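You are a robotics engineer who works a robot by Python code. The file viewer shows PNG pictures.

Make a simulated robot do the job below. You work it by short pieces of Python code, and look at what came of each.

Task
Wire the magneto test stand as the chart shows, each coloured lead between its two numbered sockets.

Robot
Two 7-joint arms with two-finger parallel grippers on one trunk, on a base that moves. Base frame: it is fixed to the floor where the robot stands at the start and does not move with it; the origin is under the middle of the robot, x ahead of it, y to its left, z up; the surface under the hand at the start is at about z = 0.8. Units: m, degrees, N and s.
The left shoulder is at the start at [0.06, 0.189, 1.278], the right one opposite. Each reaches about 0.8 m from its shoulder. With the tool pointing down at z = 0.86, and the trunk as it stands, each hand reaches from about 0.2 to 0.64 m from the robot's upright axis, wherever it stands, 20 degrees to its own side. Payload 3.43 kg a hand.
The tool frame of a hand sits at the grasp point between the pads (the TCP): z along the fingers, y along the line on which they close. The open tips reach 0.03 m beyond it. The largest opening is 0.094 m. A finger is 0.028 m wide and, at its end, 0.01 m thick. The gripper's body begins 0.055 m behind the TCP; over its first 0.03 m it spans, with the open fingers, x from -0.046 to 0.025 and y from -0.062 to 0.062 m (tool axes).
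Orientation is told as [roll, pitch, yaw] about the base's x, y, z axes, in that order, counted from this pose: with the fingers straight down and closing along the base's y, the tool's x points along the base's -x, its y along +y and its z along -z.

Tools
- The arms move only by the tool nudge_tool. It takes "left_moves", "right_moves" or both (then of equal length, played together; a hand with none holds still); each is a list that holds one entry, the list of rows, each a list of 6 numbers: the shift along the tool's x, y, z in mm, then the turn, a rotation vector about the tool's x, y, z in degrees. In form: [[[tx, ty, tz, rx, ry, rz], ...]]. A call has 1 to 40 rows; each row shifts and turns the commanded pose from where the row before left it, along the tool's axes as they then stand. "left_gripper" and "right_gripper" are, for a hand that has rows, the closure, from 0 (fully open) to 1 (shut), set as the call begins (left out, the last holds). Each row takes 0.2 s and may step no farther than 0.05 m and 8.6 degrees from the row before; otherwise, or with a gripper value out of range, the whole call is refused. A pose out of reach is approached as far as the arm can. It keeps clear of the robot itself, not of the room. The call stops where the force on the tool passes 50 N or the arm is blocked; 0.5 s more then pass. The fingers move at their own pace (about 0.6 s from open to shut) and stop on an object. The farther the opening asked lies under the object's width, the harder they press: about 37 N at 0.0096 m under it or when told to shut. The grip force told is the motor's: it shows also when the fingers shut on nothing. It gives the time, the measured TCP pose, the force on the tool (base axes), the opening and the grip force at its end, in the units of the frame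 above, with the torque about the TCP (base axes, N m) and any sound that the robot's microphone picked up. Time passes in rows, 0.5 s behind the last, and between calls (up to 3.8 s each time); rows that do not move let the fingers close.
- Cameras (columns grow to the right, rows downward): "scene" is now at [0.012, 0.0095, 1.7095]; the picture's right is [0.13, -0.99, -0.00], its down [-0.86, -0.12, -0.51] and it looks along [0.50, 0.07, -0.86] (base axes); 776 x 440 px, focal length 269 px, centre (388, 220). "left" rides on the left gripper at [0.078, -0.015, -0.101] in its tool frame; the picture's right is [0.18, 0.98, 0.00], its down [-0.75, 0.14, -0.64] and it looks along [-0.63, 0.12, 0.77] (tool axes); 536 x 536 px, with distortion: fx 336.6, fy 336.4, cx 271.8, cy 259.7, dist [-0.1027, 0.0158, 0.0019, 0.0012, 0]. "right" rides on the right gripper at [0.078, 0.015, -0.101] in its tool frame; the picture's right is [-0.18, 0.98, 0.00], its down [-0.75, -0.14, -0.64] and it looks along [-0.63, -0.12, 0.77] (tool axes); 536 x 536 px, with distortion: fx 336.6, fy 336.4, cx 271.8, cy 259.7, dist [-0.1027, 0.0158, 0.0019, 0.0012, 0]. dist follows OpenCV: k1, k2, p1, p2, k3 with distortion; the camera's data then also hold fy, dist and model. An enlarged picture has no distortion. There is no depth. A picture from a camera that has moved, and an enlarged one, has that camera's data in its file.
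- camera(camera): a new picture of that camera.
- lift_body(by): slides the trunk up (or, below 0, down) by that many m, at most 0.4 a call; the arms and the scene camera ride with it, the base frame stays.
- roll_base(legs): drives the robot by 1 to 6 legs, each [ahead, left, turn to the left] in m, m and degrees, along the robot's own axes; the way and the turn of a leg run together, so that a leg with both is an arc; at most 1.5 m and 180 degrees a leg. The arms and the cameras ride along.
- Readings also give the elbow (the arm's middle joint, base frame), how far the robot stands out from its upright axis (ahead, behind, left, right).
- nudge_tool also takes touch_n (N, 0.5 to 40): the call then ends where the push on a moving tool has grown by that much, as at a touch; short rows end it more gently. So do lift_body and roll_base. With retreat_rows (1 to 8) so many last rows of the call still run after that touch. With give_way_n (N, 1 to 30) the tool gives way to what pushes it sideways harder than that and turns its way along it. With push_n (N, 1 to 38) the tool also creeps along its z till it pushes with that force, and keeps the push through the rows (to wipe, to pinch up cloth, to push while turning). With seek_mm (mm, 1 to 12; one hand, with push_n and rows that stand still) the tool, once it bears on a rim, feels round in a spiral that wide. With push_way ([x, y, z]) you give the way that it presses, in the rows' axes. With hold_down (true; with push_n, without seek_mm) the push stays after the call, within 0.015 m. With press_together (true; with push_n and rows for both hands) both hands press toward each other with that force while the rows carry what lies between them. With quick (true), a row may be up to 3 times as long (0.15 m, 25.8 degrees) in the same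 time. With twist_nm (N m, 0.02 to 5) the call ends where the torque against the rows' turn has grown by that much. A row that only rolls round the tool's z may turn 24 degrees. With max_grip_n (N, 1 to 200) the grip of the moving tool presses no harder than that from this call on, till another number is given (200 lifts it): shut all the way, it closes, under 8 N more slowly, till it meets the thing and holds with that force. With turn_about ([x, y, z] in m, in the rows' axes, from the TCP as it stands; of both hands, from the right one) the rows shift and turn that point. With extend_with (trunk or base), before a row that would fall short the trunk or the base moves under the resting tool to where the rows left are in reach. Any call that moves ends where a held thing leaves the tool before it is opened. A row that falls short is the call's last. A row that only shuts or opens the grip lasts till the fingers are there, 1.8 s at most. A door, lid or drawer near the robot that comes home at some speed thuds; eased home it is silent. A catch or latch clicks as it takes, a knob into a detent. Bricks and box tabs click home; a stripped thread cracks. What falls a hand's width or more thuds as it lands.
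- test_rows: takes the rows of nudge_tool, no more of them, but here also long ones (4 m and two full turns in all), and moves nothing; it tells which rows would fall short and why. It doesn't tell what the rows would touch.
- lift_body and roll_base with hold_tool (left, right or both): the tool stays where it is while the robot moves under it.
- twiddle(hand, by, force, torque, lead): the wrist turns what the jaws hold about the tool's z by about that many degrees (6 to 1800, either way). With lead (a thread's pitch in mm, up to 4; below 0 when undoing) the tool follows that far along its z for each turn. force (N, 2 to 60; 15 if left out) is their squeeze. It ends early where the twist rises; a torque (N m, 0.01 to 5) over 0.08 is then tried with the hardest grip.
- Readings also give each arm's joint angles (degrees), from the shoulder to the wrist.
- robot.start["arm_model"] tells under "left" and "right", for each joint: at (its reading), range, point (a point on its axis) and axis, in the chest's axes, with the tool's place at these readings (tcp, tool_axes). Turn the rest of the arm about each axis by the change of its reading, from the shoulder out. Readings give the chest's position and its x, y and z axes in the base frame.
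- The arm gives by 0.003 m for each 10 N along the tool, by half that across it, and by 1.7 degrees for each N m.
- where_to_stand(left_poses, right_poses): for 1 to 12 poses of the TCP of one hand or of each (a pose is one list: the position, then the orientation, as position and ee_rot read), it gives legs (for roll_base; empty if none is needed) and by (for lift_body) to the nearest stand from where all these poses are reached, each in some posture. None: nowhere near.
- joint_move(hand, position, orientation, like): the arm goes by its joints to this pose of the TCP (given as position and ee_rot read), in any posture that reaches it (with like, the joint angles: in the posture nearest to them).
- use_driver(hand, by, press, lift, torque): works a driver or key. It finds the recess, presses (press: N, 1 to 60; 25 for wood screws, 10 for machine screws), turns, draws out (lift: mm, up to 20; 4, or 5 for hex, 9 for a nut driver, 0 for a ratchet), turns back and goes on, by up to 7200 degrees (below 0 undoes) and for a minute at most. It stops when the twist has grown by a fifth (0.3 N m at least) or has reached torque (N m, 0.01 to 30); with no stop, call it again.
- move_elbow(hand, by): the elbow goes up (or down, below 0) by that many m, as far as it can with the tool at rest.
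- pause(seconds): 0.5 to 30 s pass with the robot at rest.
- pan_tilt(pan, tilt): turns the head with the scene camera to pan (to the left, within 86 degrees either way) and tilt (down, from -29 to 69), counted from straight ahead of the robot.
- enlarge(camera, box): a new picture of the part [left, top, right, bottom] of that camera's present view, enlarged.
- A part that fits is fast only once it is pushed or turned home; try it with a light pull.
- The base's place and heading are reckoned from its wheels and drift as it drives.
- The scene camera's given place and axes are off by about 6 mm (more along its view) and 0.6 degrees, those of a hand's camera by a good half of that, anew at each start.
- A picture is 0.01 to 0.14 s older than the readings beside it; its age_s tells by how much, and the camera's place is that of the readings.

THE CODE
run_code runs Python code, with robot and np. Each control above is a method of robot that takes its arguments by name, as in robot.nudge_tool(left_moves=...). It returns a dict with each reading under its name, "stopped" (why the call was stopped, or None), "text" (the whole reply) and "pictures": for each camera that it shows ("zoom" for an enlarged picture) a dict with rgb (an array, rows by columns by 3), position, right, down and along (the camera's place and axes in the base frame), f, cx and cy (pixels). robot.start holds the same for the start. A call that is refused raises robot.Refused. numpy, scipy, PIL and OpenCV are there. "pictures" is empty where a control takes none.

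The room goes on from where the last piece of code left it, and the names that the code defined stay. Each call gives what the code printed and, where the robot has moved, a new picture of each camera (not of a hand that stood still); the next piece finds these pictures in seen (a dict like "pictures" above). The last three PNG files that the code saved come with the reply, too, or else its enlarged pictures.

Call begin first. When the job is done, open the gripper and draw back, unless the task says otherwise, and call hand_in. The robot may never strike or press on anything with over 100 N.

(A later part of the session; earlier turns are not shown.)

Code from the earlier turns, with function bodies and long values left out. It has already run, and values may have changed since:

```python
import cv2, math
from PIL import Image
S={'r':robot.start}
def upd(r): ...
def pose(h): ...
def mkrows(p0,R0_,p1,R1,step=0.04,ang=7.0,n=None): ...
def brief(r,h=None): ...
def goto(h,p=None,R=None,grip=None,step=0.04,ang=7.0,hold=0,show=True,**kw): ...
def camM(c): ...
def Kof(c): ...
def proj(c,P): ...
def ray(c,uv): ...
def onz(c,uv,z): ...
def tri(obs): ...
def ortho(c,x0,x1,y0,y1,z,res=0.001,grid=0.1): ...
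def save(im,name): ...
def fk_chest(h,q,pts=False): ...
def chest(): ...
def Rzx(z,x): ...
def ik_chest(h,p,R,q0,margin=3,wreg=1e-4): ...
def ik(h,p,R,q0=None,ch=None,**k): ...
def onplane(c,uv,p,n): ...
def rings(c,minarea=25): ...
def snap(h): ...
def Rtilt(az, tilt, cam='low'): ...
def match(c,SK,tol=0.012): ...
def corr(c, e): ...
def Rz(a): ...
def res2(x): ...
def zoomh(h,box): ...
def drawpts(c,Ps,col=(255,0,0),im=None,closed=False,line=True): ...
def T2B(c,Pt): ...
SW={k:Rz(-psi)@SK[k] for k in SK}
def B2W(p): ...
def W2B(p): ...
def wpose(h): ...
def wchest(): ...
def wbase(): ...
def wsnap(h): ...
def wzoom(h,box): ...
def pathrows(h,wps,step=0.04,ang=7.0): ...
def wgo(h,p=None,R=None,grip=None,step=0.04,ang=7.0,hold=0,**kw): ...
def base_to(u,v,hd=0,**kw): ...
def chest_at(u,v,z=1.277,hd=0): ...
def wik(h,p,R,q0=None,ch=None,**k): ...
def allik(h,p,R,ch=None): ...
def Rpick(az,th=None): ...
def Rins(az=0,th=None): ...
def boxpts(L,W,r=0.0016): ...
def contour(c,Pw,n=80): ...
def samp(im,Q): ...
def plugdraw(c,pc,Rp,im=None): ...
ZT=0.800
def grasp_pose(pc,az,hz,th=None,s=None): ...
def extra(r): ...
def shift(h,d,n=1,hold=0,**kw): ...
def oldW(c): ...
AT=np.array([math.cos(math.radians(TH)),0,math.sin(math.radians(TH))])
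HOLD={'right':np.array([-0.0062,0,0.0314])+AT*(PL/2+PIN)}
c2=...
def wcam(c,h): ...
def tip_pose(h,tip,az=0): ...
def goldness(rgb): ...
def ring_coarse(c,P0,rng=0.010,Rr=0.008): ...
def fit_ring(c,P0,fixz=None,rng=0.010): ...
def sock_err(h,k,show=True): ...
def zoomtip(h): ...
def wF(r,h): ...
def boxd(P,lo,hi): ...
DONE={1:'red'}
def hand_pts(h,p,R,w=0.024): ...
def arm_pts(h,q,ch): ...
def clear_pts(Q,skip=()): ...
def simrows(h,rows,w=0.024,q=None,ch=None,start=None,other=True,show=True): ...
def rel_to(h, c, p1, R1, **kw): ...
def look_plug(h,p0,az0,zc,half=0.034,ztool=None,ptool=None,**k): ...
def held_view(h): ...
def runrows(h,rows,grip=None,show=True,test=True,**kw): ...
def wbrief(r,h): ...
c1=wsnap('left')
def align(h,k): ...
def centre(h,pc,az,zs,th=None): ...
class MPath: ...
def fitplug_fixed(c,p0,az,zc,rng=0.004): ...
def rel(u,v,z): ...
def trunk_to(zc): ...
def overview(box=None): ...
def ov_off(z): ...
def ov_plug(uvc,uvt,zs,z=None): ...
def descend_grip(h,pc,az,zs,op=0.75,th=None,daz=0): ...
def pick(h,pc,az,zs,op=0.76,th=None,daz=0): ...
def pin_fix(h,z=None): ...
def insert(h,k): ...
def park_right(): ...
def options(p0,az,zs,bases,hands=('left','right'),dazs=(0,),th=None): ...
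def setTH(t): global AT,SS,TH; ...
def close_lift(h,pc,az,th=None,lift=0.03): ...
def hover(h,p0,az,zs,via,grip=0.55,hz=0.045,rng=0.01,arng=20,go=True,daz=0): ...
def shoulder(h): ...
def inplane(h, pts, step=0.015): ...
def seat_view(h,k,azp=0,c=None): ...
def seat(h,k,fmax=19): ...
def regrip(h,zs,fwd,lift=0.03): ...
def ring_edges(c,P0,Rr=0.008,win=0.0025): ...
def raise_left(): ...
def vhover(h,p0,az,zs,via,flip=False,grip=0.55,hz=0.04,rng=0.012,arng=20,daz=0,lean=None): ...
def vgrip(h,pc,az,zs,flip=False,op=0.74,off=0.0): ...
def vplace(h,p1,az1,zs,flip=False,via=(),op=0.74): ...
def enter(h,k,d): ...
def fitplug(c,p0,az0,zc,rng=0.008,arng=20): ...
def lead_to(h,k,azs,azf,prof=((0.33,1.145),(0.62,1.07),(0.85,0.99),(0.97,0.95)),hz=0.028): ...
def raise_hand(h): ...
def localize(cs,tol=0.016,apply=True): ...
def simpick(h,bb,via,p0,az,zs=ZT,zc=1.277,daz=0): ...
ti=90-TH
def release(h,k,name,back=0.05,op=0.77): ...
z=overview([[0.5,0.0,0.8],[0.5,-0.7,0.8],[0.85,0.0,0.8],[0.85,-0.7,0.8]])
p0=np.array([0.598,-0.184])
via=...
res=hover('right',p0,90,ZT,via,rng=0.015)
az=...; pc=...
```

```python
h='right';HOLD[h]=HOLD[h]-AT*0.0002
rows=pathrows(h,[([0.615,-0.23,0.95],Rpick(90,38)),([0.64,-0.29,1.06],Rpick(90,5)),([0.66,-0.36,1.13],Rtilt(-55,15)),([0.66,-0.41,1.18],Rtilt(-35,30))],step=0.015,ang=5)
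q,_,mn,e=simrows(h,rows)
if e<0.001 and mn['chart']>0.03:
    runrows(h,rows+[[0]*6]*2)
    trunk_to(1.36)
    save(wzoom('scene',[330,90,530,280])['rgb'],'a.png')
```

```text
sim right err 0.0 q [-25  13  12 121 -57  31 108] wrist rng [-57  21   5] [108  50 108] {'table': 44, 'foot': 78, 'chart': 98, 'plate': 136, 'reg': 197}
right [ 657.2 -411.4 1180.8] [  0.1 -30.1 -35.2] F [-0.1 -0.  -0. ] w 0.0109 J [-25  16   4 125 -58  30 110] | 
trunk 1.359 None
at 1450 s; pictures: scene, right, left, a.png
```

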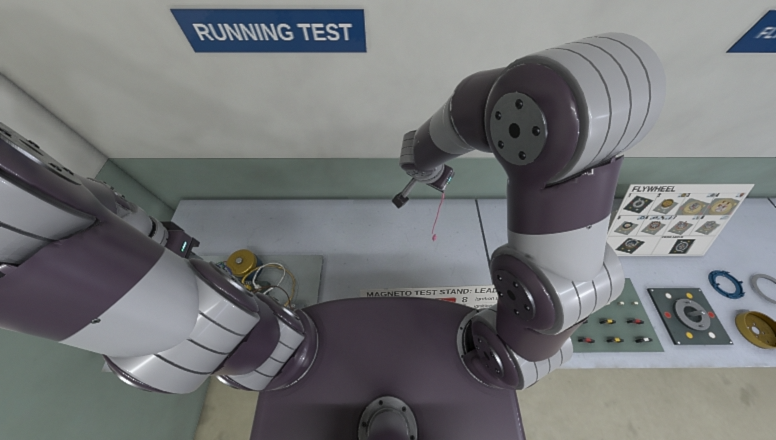

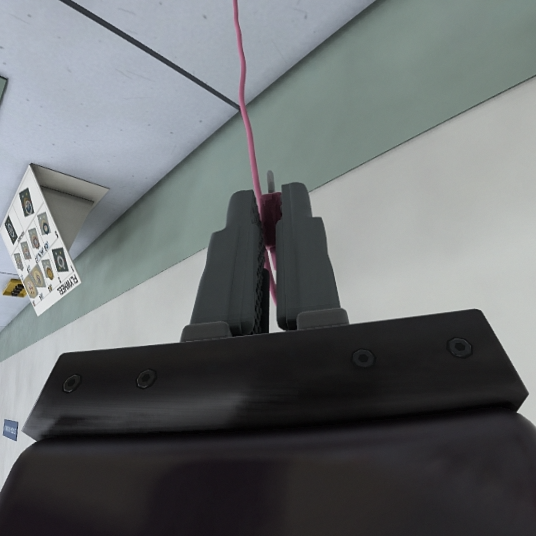

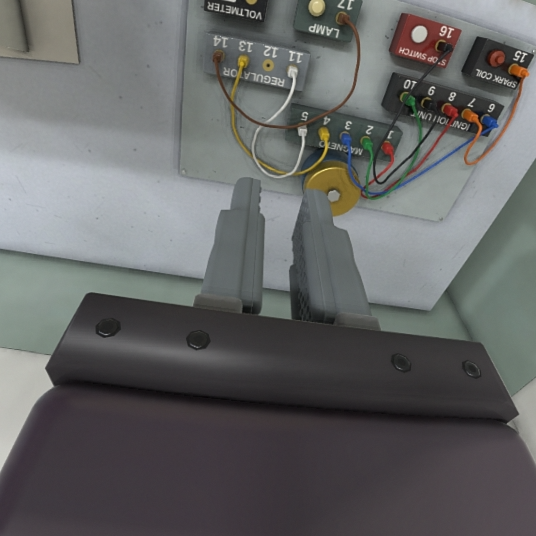

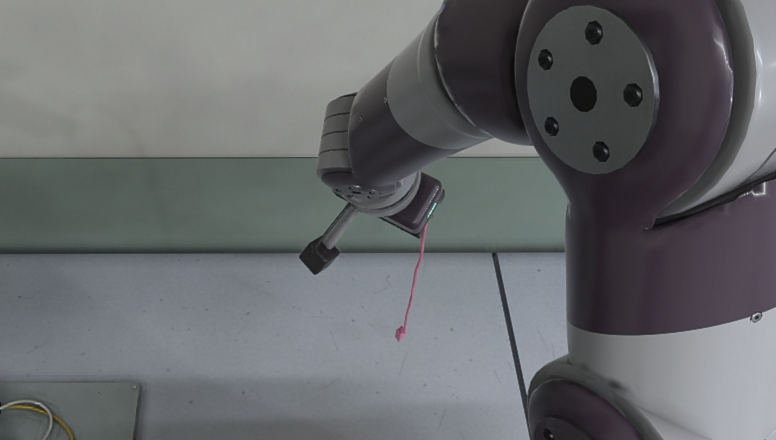

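```python
p,R=wpose(h)
wgo(h,[0.675,-0.24,p[2]],Rtilt(-32,30),step=0.012,hold=1)
base_to(0.07,-0.085,0,hold_tool='right')
wgo(h,[0.675,-0.078,p[2]],Rtilt(-30,30),step=0.012,hold=1)
upd(robot.pause(seconds=5))
try: localize([wsnap('left'),wsnap('scene')])
except Exception as e: print('loc',e)
k=12;p0_,R0_=wpose(h);ch=wchest();dz=1.295-ch[0][2];ch2=(ch[0]+[0,0,dz],ch[1]);p0_=p0_+[0,0,dz]
pe,Re=tip_pose(h,SW[k]+[0,0,0.028],0);prof=((0.33,1.14),(0.62,1.07),(0.85,1.01),(1.0,0.97))
wps=[(np.r_[p0_[:2]+(pe-p0_)[:2]*f,zz],Rins(-22+22*min(1,f/0.85))) for f,zz in prof]+[(pe,Re),(pe-[0,0,0.042],Re)]
rows=[];a,b=p0_,R0_
for p,R in wps: rows+=mkrows(a,b,p,R,0.015,4);a,b=p,R
simrows(h,rows,ch=ch2,start=(p0_,R0_))
z=overview([[0.3,0.2,0.8],[0.3,-0.4,0.8],[0.9,0.2,1.2],[0.9,-0.4,1.2]]);save(z['rgb'],'a.png')
```

```text
right [ 673.6 -240.7 1264. ] [  0.6 -29.9 -32. ] F [-0.8  0.3 -0.4] w 0.0109 J [-45  33  -1 103 -43  45 107] | 
base [ 0.077 -0.086 -1.005] None
right [ 675.8  -79.8 1263.5] [  0.3 -30.2 -30.1] F [ 0.2  0.1 -0.3] w 0.0109 J [-29  51  -5  74 -35  49  79] | 
localize n 2 shift [1.9 3.5] rot 0.0 res 0.45
sim right err 0.0 q [ -66   72   19   79 -101   33  163] wrist rng [-101   29   81] [-37  45 163] {'reg': 3, 'p13': 6, 'p11': 7, 'arm': 28, 'b17': 30}
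at 1474 s; pictures: scene, right, left, a.png
```

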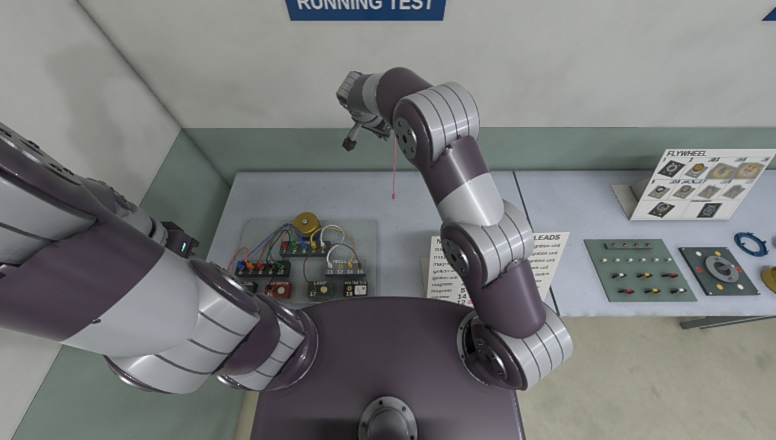

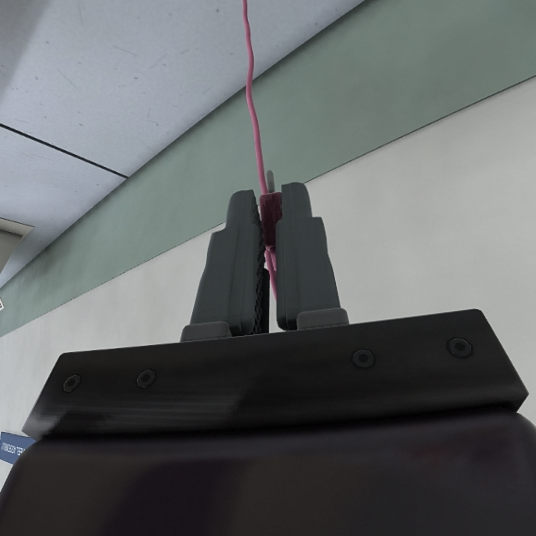

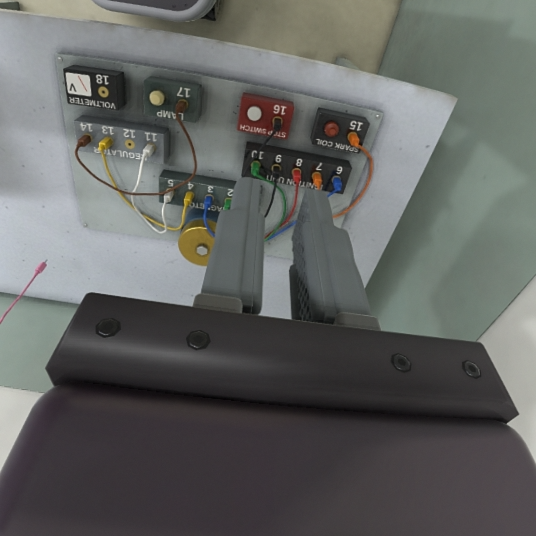

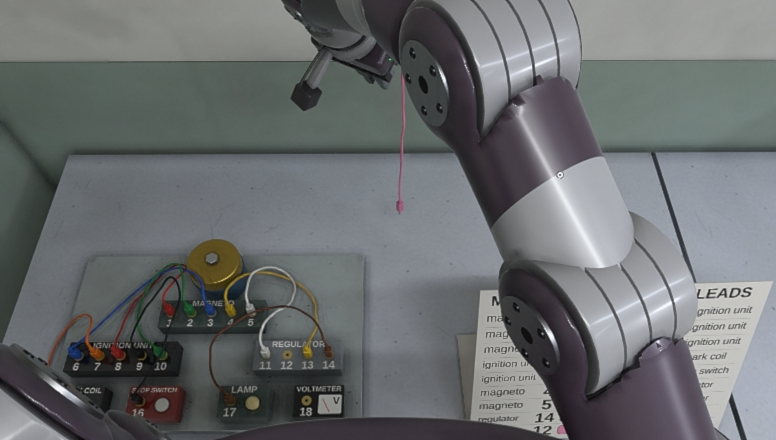

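```python
trunk_to(1.295)
p0_,R0_=wpose(h)
wps=[(np.r_[p0_[:2]+(pe-p0_)[:2]*f,zz],Rins(-22+22*min(1,f/0.85))) for f,zz in prof]+[(pe,Re)]
rows=pathrows(h,wps[:2],step=0.015,ang=4)+[[0]*6]*2
simrows(h,rows);runrows(h,rows)
base_to(0.03,-0.09,0,hold_tool='right')
rows=pathrows(h,wps[2:],step=0.012,ang=4)+[[0]*6]*3
q,st,mn,e=simrows(h,rows+mkrows(pe,Re,pe-[0,0,0.042],Re))
print(robot.test_rows(right_moves=[rows+mkrows(pe,Re,pe-[0,0,0.042],Re)])['text'])
if mn['chart']>0.03 and e<1e-3:
    runrows(h,rows);d,im1,n,e=sock_err(h,k);save(im1,'f.png')
```

```text
trunk 1.295 None
sim right err 0.0 q [-50  45  11 100 -87  29 136] wrist rng [-87  29  81] [-37  46 136] {'arm': 112, 'p14': 172, 'p13': 174, 'chart': 185, 'p5': 187}
right [ 511.2   16.9 1071.6] [  0.2 -35.9  -5.9] F [-0.5  0.2  0. ] w 0.0109 J [-50  39  22  94 -85  29 134] | 
base [ 0.024 -0.093  0.095] None
sim right err 0.0 q [-60  71  25  69 -98  31 154] wrist rng [-98  27 127] [-83  31 154] {'reg': 3, 'p11': 6, 'p13': 7, 'b17': 30, 'b18': 30}
every row is in reach
right [414.7  76.4 923.1] [ -0.1 -35.8  -0. ] F [ 0.2  0.5 -0.5] w 0.0109 J [-60  60  32  71 -94  30 149] | 
socket 12 [ 1.6 -0.3  1.7] n 72 e 0.031 | socket-tip [  1.2   0.8 -27.2]
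at 1486 s; pictures: scene, right, left, f.png
```

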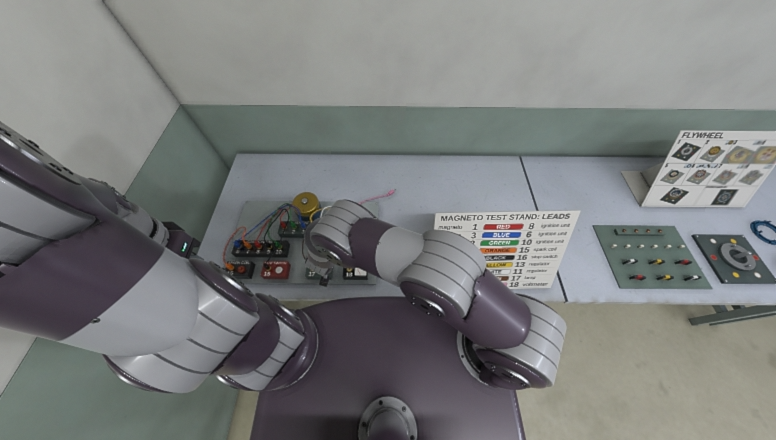

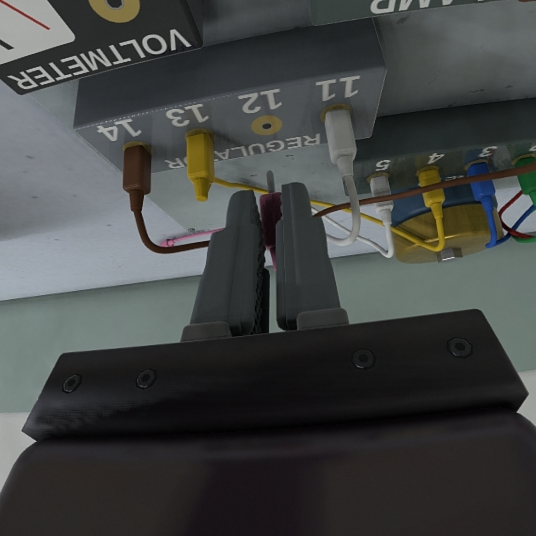

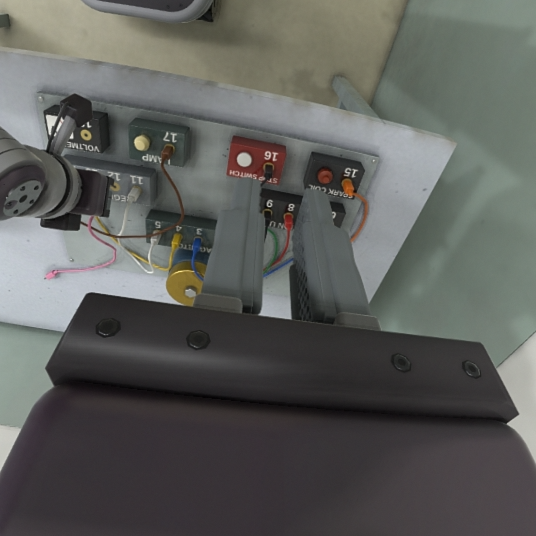

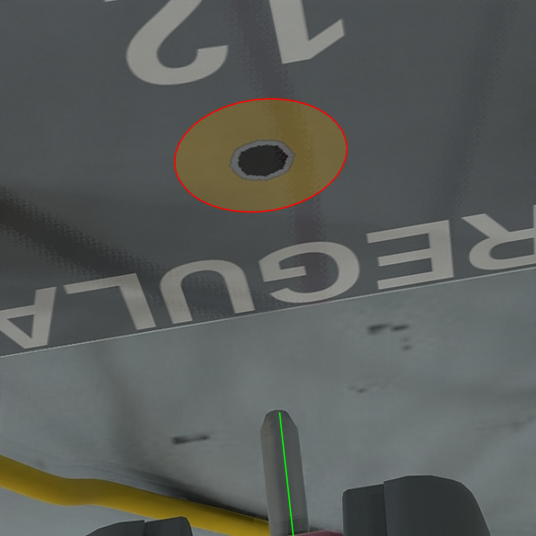

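```python
ok=insert('right',12)
if ok: release('right',12,'pink',op=0.79)
```

```text
pin side offset -0.3 width 3.3 score 23.1
socket 12 [ 1.6 -0.3  1.7] n 72 e 0.034 | socket-tip [  1.2   1.1 -27.2]
socket 12 [2.3 0.1 0.7] n 68 e 0.037 | socket-tip [ 1.  -0.5 -4.9]
socket 12 [2.8 0.5 2. ] n 68 e 0.032 | socket-tip [ 0.3 -0.5 -4.2]
socket 12 [2.  0.1 0.7] n 67 e 0.034 | socket-tip [ 0.3 -0.1  3.1]
right [415.6  78.9 882. ] [ -0.3 -36.3  -0. ] F [-1.1 -3.2  7.8] w 0.0109 J [-60  68  32  63 -94  31 150] |  heard: snap
  push [(2.3, 890.2), (4.0, 888.5), (6.0, 885.6), (10.2, 885.9), (7.8, 882.0), (12.0, 881.5), (17.2, 880.8)] [-1.3 -3.7 17.2]
snap True
  pull [-4.  -0.6 -3.2]
right [386.5  78.  922.5] [ -0.2 -36.2   0.2] F [0.1 0.2 1.5] w 0.0199 J [-64  59  32  74 -95  32 154] |
at 1508 s; pictures: scene, right, f.png
```

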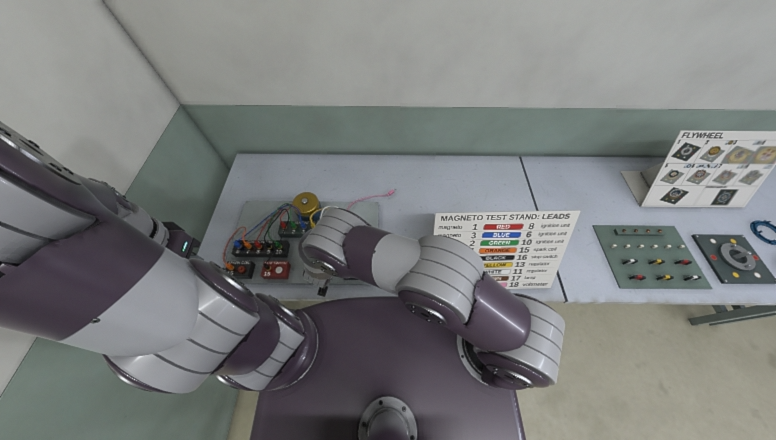

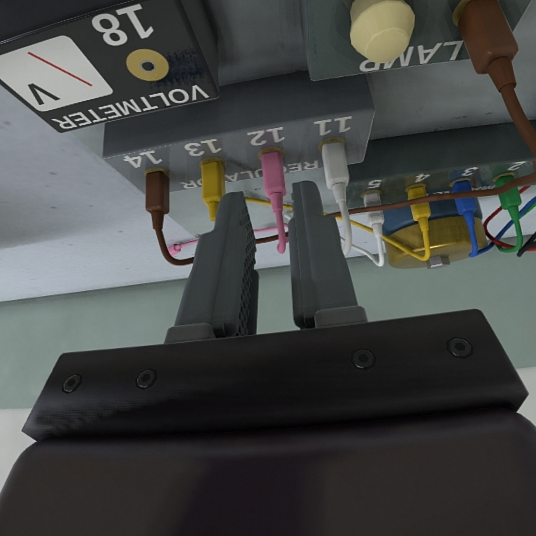

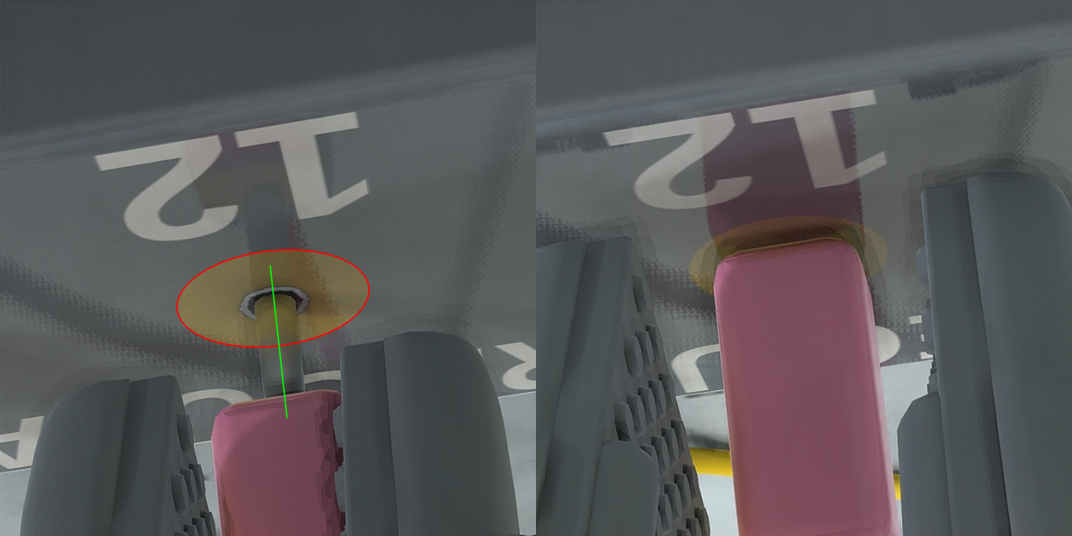

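```python
p,R=wpose('right')
rows=pathrows('right',[(p+[-0.005,0,0.07],Rtilt(0,25)),([0.39,0.06,1.10],Rtilt(0,10)),([0.39,0.02,1.22],Rtilt(0,0)),(rel(0.34,-0.17,1.22),Rtilt(0,0)),(rel(0.22,-0.40,1.225),Rtilt(0,0))])
q,st,mn,e=simrows('right',rows)
if mn['chart']>0.04 and e<1e-3:
    runrows('right',rows)
    trunk_to(1.277)
    base_to(0.15,-0.05,0)
    z=overview([[0.3,0.3,0.8],[0.3,-0.3,0.8],[0.85,0.3,0.8],[0.85,-0.3,0.8]]);save(z['rgb'],'a.png')
    c=wsnap('scene');u,v=proj(c,[0.72,-0.11,0.808])[0];z=wzoom('scene',[u-40,v-23,u+40,v+23]);save(z['rgb'],'b.png');S['zz']=z
```

```text
sim right err 0.0 q [ 54  -9  25 119   0  45 -54] wrist rng [-86  22 -54] [  0  53 143] {'arm': 55, 'k17': 60, 'p11': 62, 'p13': 62, 'p12': 63}
right [ 245.2 -494.5 1225.2] [ 0.2  0.4 -0. ] F [ 1.  -0.2 -0.4] w 0.0199 J [ 54   3   3 132   0  42 -54] | 
trunk 1.277 None
base [ 0.154 -0.052  0.195] None
at 1516 s; pictures: scene, right, left, a.png, b.png
```

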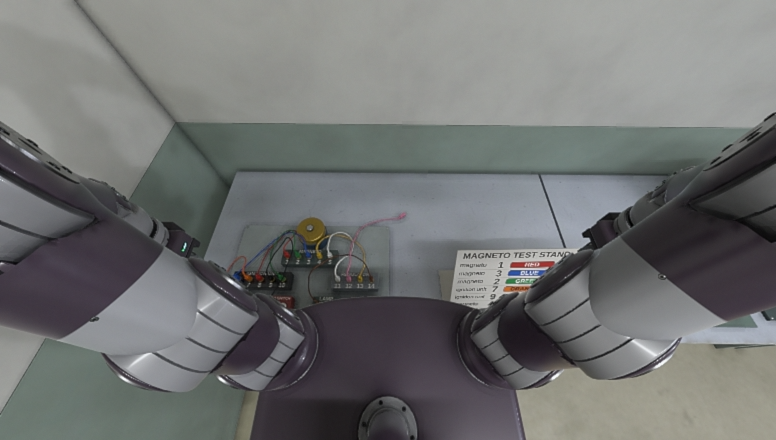

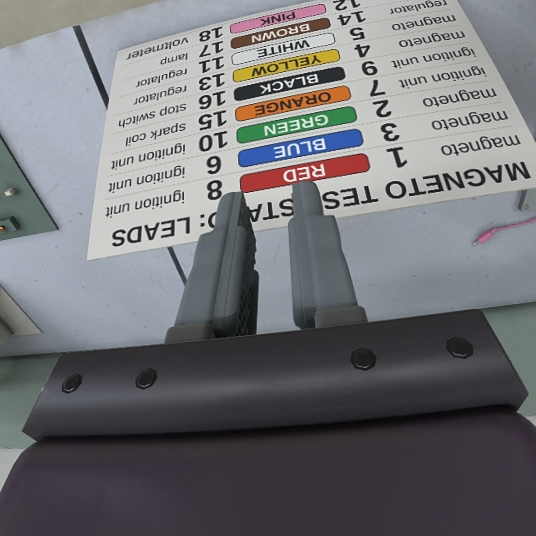

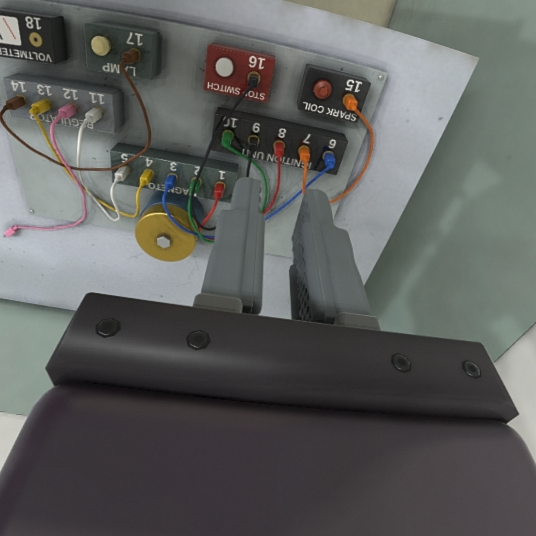

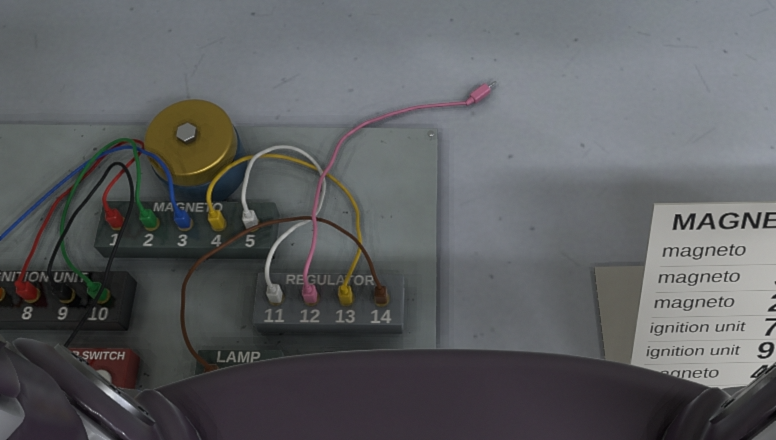

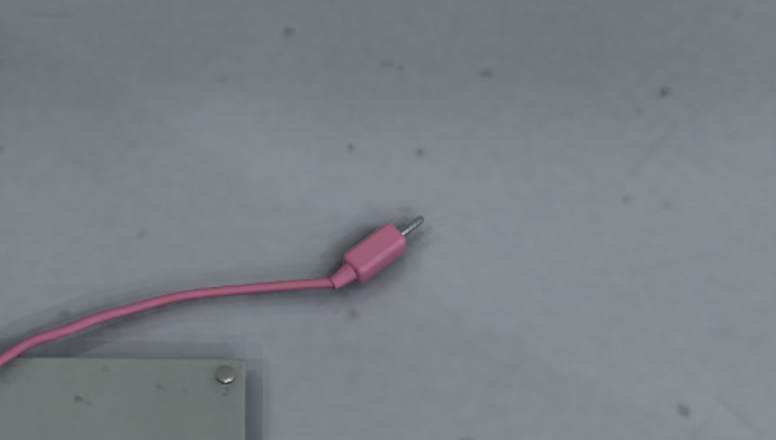

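```python
z=S['zz'];a=onz(z,(375,252),0.808);b=onz(z,(422,218),0.808);az=math.degrees(math.atan2(b[1]-a[1],b[0]-a[0]));print(a,az)
p0=a[:2]+[0.005,-0.002]
for bb in [(0.15,-0.05),(0.15,-0.15),(0.2,-0.15),(0.15,-0.2),(0.2,-0.2),(0.2,0.02)]:
    via=[([bb[0]+0.35,bb[1]+0.2,1.18],Rtilt(50,0)),([0.62,-0.03,1.10],Rtilt(az+180,0)),([p0[0]-0.028,p0[1]+0.028,0.97],Rpick(az,35))]
    simpick('left',bb,via,p0,az)
```

```text
[ 0.703 -0.103  0.808] -50.306723433180686
(0.15, -0.05) 30 sim left err 0.0 q [-15  77  59  18 125  35  27] wrist rng [  0  14 -41] [125  41 152] {'table': 0, 'plate': 11, 'p5': 92, 'mag': 95, 'drum': 99}
(0.15, -0.15) 30 sim left err 0.0 q [  0  80  36  51 120  46  14] wrist rng [  0  17 -41] [121  47 139] {'table': 0, 'plate': 11, 'p5': 92, 'mag': 95, 'drum': 99}
(0.2, -0.15) 30 sim left err 0.0 q [  0  67  67  33 121  47  14] wrist rng [  0  14 -41] [121  47 140] {'table': 0, 'plate': 11, 'p5': 92, 'mag': 95, 'drum': 99}
(0.15, -0.2) 30 sim left err 0.0 q [  8  80  38  48 111  47  17] wrist rng [  0  19 -41] [112  48 132] {'table': 0, 'plate': 11, 'p5': 92, 'mag': 95, 'drum': 99}
(0.2, -0.2) 30 sim left err 0.0 q [  9  70  57  44 114  50  11] wrist rng [  0  16 -41] [114  50 133] {'table': 0, 'plate': 11, 'p5': 92, 'mag': 95, 'drum': 99}
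(0.2, 0.02) 30 sim left err 0.0 q [-27  73  69  12 142  31  19] wrist rng [  0  10 -41] [143  39 163] {'table': 0, 'plate': 11, 'p5': 92, 'mag': 95, 'drum': 99}
at 1516 s; pictures: none, as the robot has not moved
```

```python
base_to(0.17,-0.13,0);bb=wbase()
via=[([bb[0]+0.35,bb[1]+0.2,1.18],Rtilt(50,0)),([0.62,-0.03,1.10],Rtilt(az+180,0)),([p0[0]-0.028,p0[1]+0.028,0.97],Rpick(az,35))]
res=hover('left',p0,az,ZT,via,rng=0.014)
if res: pc,az,im=res;save(im,'f.png')
```

```text
base [ 0.17  -0.129  0.295] None
sim left err 0.0 q [ -4  71  67  20 117  42  24] wrist rng [  0  17 -40] [117  42 142] {'table': 1, 'plate': 11, 'p5': 92, 'mag': 95, 'drum': 99}
left [692.4 -85.1 871.1] [  0.1  54.  130.1] F [ 1.2 -0.4 -0. ] w 0.0426 J [ -4  57  71  32 119  42  21] | 
 plug [ 707.7 -103.7  806. ] -49.8 score 25.8 in tool [-38.4   1.1  57.5] daz 0.2
at 1524 s; pictures: scene, right, left, f.png
```

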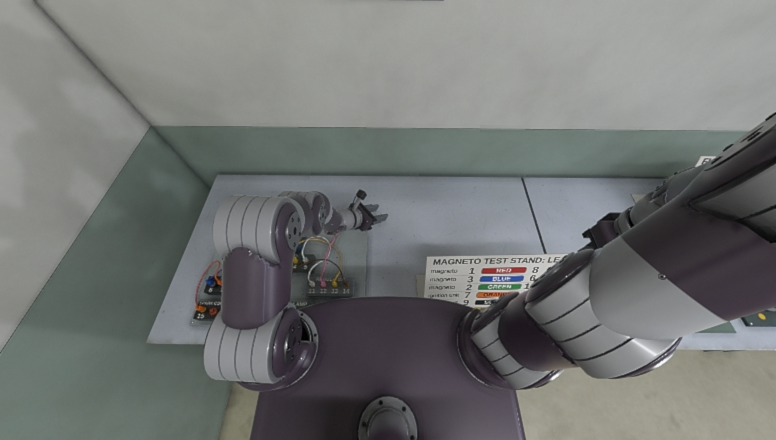

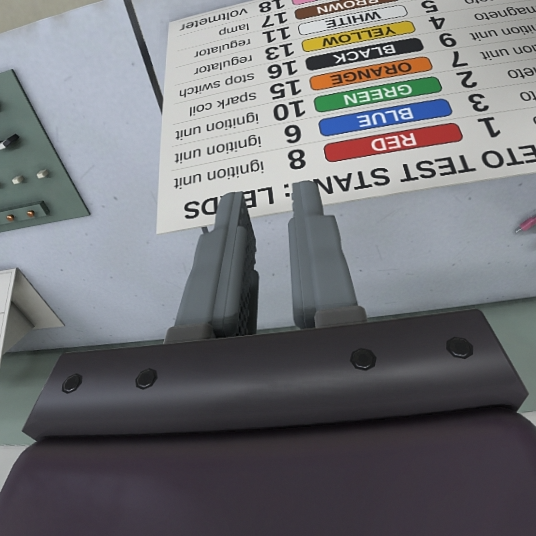

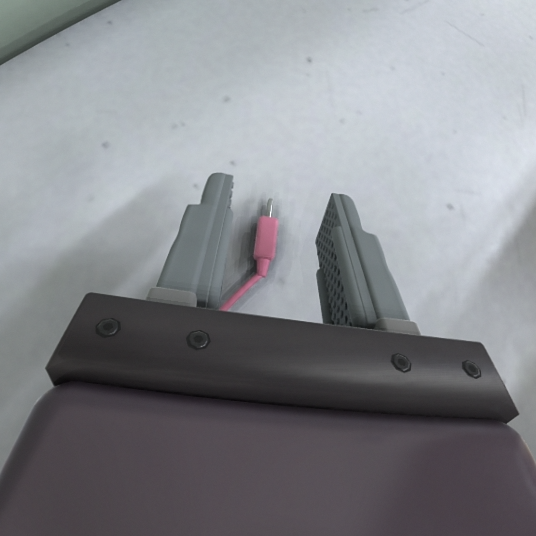

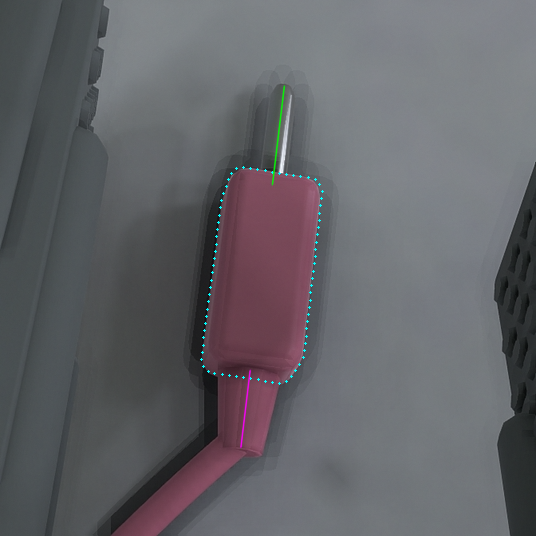

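```python
pick('left',pc,az,ZT);print(HOLD)
```

```text
plug [ 708.1 -103.5  806. ] -49.8 score 24.9 in tool [-15.8  -0.9  36.8] daz 0.2
left [694.6 -85.2 828.6] [ -0.   53.9 129.9] F [0.1 0.1 0.5] w 0.0224 J [ -4  70  64  26 120  42  21] | touch row 11 
 touch corner z 800.8
 plug [ 709.2 -102.7  807.8] -49.8 score 23.7 in tool [-5.8  1.7 30.7] daz 0.3
  along err -0.4 side 1.7
left [693.8 -86.6 860.3] [ -0.   53.9 129.9] F [0.  0.  0.2] w 0.0108 J [ -4  61  69  31 120  42  21] | 
{'right': array([ 0.0096, -0.0003,  0.0532]), 'left': array([0.0101, 0.    , 0.0521])}
at 1533 s; pictures: scene, left, f.png
```

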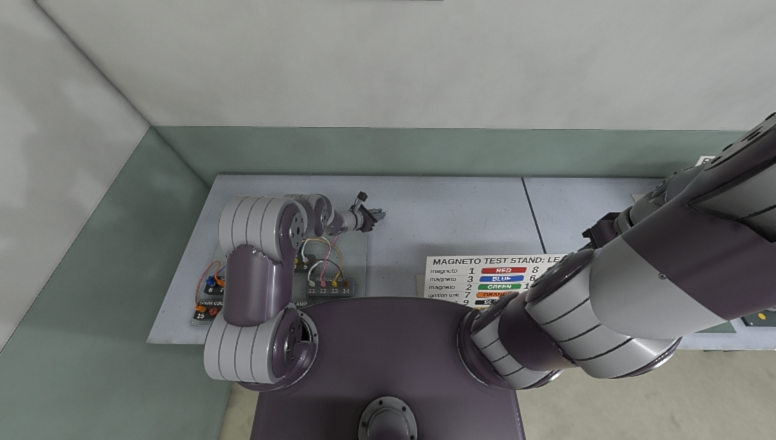

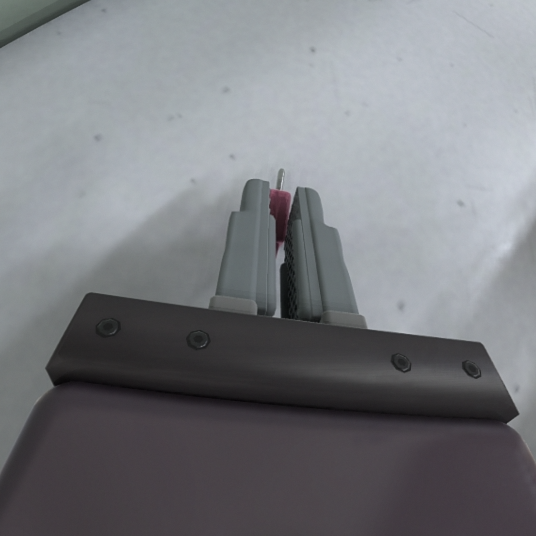

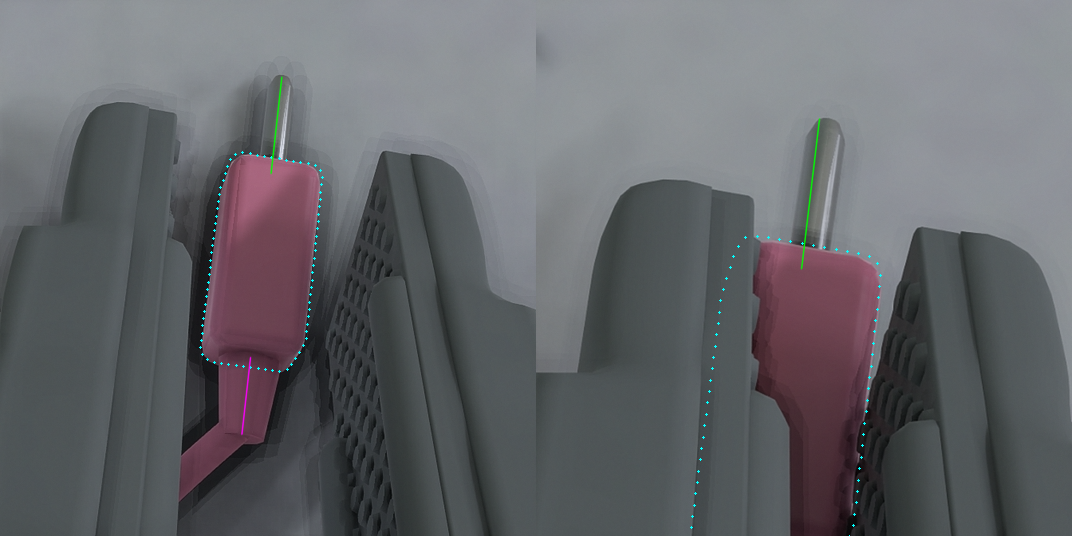

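```python
h='left'
rows=pathrows(h,[([0.67,-0.07,0.94],Rpick(-50,38)),([0.63,-0.04,1.02],Rpick(-50,15)),([0.60,-0.02,1.06],Rtilt(130,0)),([0.58,-0.02,1.07],Rtilt(60,0)),([0.56,-0.02,1.06],Rtilt(-8,0))],step=0.015,ang=6)
q,st,mn,e=simrows(h,rows)
q2,e2=wik(h,st[0],st[1],q,chest_at(-0.035,-0.149));print(q2.round(),e2)
if e<1e-3 and mn['chart']>0.03:
    runrows(h,rows+[[0]*6])
    base_to(-0.03,-0.149,0,hold_tool='left')
    z=overview([[0.3,0.3,0.8],[0.3,-0.3,0.8],[0.8,0.3,1.0],[0.8,-0.3,1.0]]);save(z['rgb'],'a.png')
```

```text
sim left err 0.0 q [-14  22  28 106   0  24   6] wrist rng [ 0 14  6] [118  40 142] {'table': 45, 'plate': 60, 'reg': 120, 'p5': 124, 'drum': 126}
[ -6.  68. -12.  71.   0.  52.  -2.] 0.004289579841495903
left [ 560.   -19.3 1059.1] [-0.1  0.1 -7.7] F [-0.4 -0.2  0.1] w 0.0107 J [-14  35   4 122   0  19   6] | 
base [-0.021 -0.146  0.195] None
at 1547 s; pictures: scene, right, left, a.png
```

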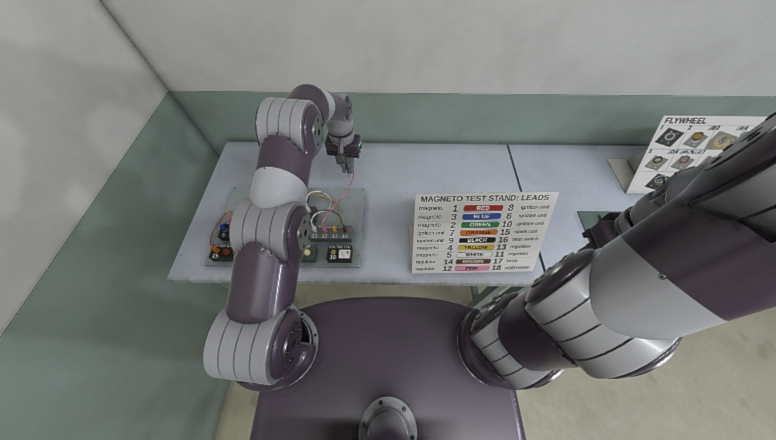

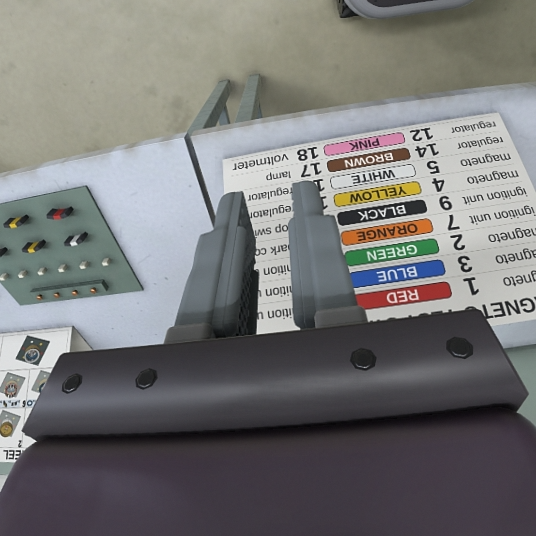

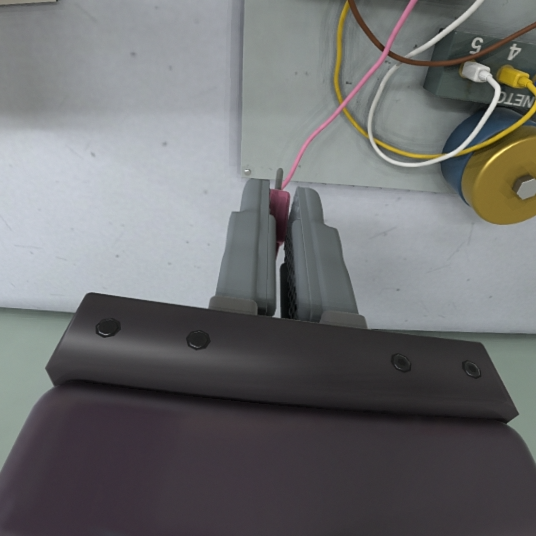

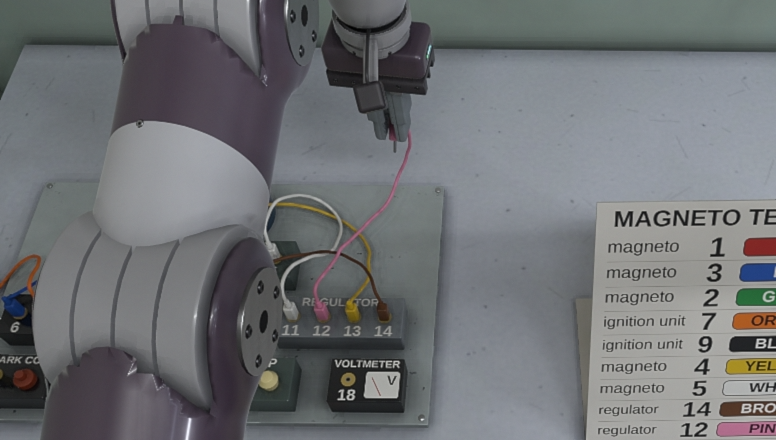

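```python
pe,Re=tip_pose(h,SW[18]+[0,0,0.028],0);print(pe,shoulder(h))
wps=inplane(h,[(wpose(h)[0],0),([0.52,-0.04,1.02],18),([0.45,-0.055,0.985],32),([0.38,-0.04,0.97],ti),([0.345,0.01,0.955],ti),(pe+[0.0,0,0.015],ti)])+[(pe,Re)]
rows=pathrows(h,wps,step=0.012,ang=5);q,st,mn,e=simrows(h,rows+mkrows(pe,Re,pe-[0,0,0.042],Re));print(len(rows))
if e<1e-3 and mn['chart']>0.04:
    runrows(h,rows+[[0]*6]*3)
    d,im1,n,e=sock_err(h,18);save(im1,'f.png')
    z=overview([[0.3,0.3,0.8],[0.3,-0.2,0.8],[0.7,0.3,1.0],[0.7,-0.2,1.0]]);save(z['rgb'],'a.png')
```

```text
[0.335  0.04   0.9221] [0.0352 0.043  1.2761]
sim left err 0.0 q [ -1  59  40 111   1 -67   1] wrist rng [ -4 -67   0] [ 1 54  4] {'b18': 3, 'plate': 37, 'b17': 38, 'table': 49, 'reg': 52}
51
left [335.5  39.  920.2] [ -0.1 -36.2  -0. ] F [-0.   0.2 -0.1] w 0.0107 J [ -1  53  37 120   0 -67   1] | 
socket 18 [ 1.8 -0.1  1.4] n 72 e 0.044 | socket-tip [  1.7   1.1 -25.3]
at 1558 s; pictures: scene, left, f.png, a.png
```

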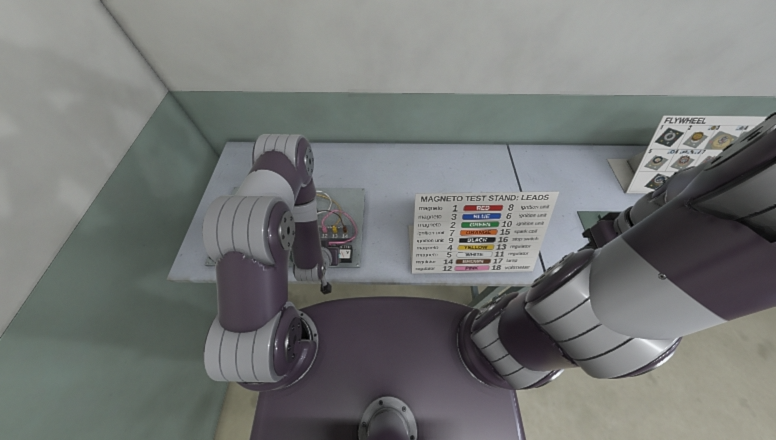

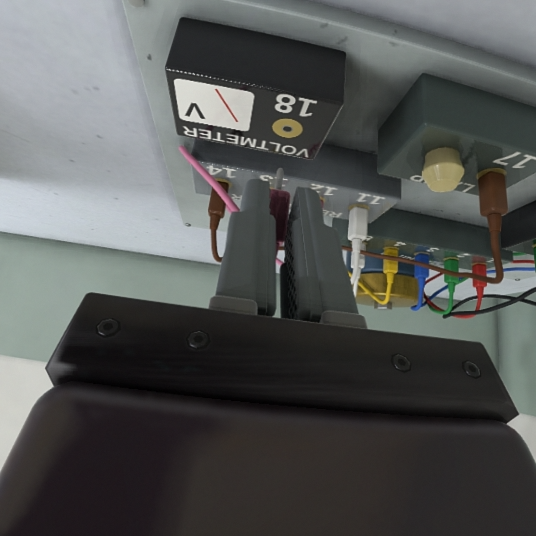

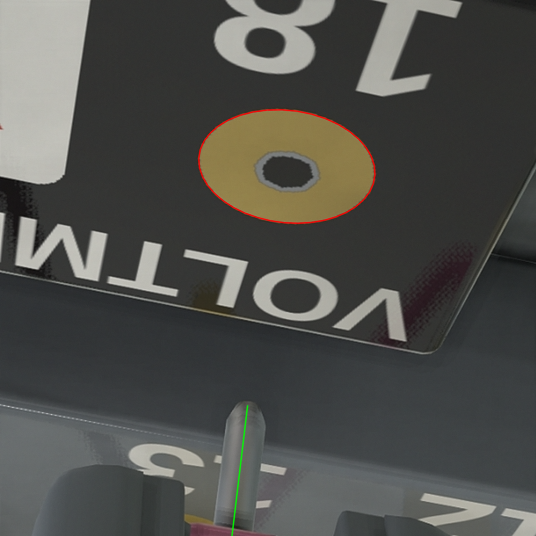

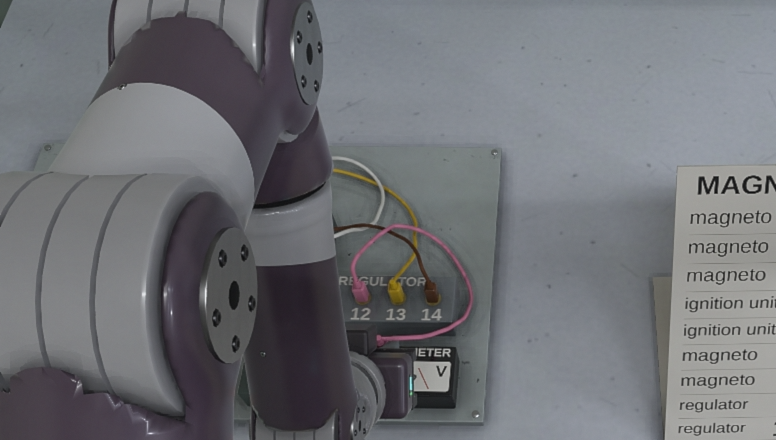

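```python
ok=insert('left',18)
if ok: release('left',18,'pink',op=0.77)
```

```text
pin side offset -0.03 width 3.45 score 18.6
socket 18 [ 1.8 -0.1  1.4] n 72 e 0.043 | socket-tip [  1.7   1.1 -25.4]
socket 18 [ 2.  -0.4  0.8] n 68 e 0.032 | socket-tip [ 0.7  0.7 -5.1]
socket 18 [2.3 0.2 1.7] n 72 e 0.04 | socket-tip [-1.4  0.7 -5.7]
socket 18 [1.3 0.9 0.3] n 72 e 0.038 | socket-tip [ 0.6 -1.1 -6.1]
socket 18 [2.  0.9 0.7] n 72 e 0.035 | socket-tip [-0.3 -0.2 -5.7]
socket 18 [ 2.9  0.2 -0.2] n 67 e 0.04 | socket-tip [0.8 0.1 3.5]
left [336.   40.  883.6] [  0.  -36.5  -0.1] F [-2.1  1.7  8.2] w 0.0107 J [ -1  61  38 112   0 -68   0] |  heard: snap
  push [(2.8, 887.5), (7.2, 887.0), (10.8, 884.6), (8.2, 883.6), (13.2, 883.2), (19.3, 883.1)] [-2.3  0.6 19.3]
snap True
  pull [-2.   1.8 -1.9]
left [307.5  39.4 924.8] [  0.  -35.8  -0.1] F [-0.7 -0.1 -0.2] w 0.0217 J [ -1  52  41 123   0 -72   0] |
at 1579 s; pictures: scene, left, f.png
```

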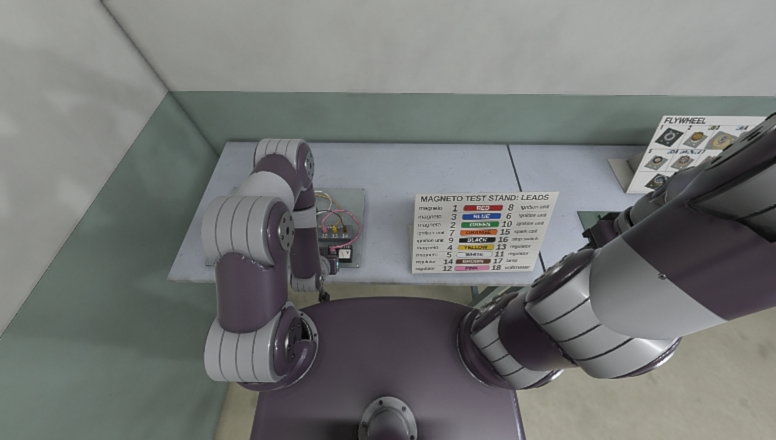

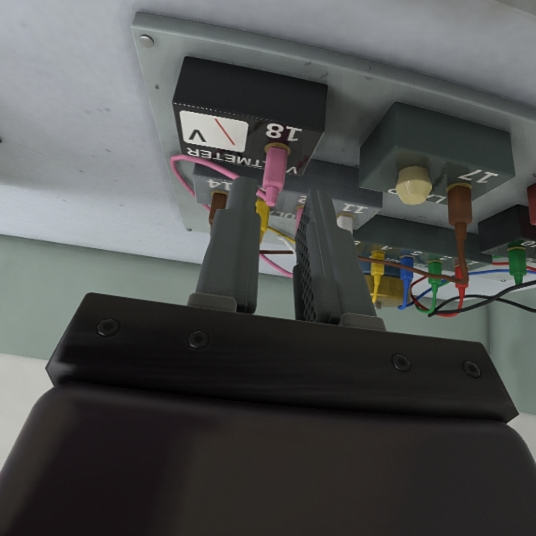

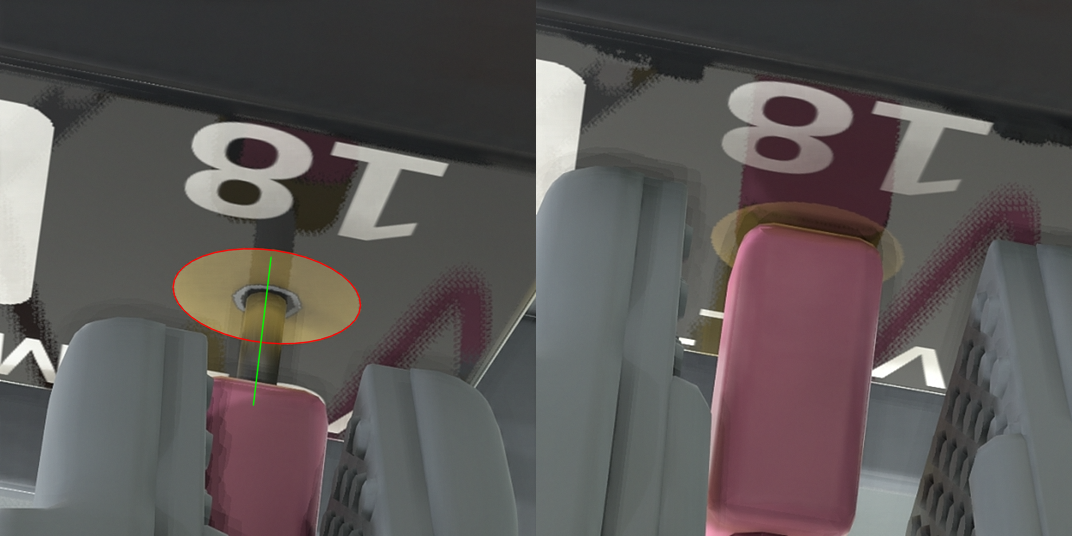

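```python
shift('left',[-0.025,0,0.035],n=4,hold=1)
from PIL import Image,ImageDraw
tiles={}
def grab(ks):
    c=wsnap('left')
    for k in ks:
        P=SW[k]+[0,0,0.012];u,v=proj(c,P)[0];s=max(26,0.024*c['f']/np.linalg.norm(P-c['position']))
        u=min(max(u,s+1),535-s);v=min(max(v,s+1),535-s)
        z=wzoom('left',[u-s,v-s,u+s,v+s]);im=Image.fromarray(z['rgb'][::-1,::-1].copy()).resize((260,260));ImageDraw.Draw(im).text((4,4),'%d %s'%(k,DONE[k]),fill=(0,255,0));tiles[k]=np.array(im)
    return c
c1=grab([18,14,17,11])
base_to(-0.03,-0.02,0);c2=grab([12,13])
save(np.hstack([c1['rgb'][::-1,::-1],c2['rgb'][::-1,::-1]]),'a.png')
save(np.vstack([np.hstack([tiles[k] for k in r_]) for r_ in([11,12,13],[14,17,18])]),'b.png')
```

```text
Traceback (most recent call last):
  File "code163", line 1, in <module>
    shift('left',[-0.025,0,0.035],n=4,hold=1)
    ~~~~~^^^^^^^^^^^^^^^^^^^^^^^^^^^^^^^^^^^^
  File "code24", line 7, in shift
    return runrows(h,[row]*n+[[0]*6]*hold,**kw)
  File "code43", line 38, in runrows
    if 'every row' not in tx: raise Exception(tx)
                              ^^^^^^^^^^^^^^^^^^^
Exception: left hand would fall short: row 3, 4 (row 3: the arm would meet the robot's body; short by 0.008 m and 0.0 degrees; the last pose is in reach with the trunk moved by 0.1 m; with extend_with the robot looks for a place from which the rows are in reach)
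at 1579 s; pictures: scene
```

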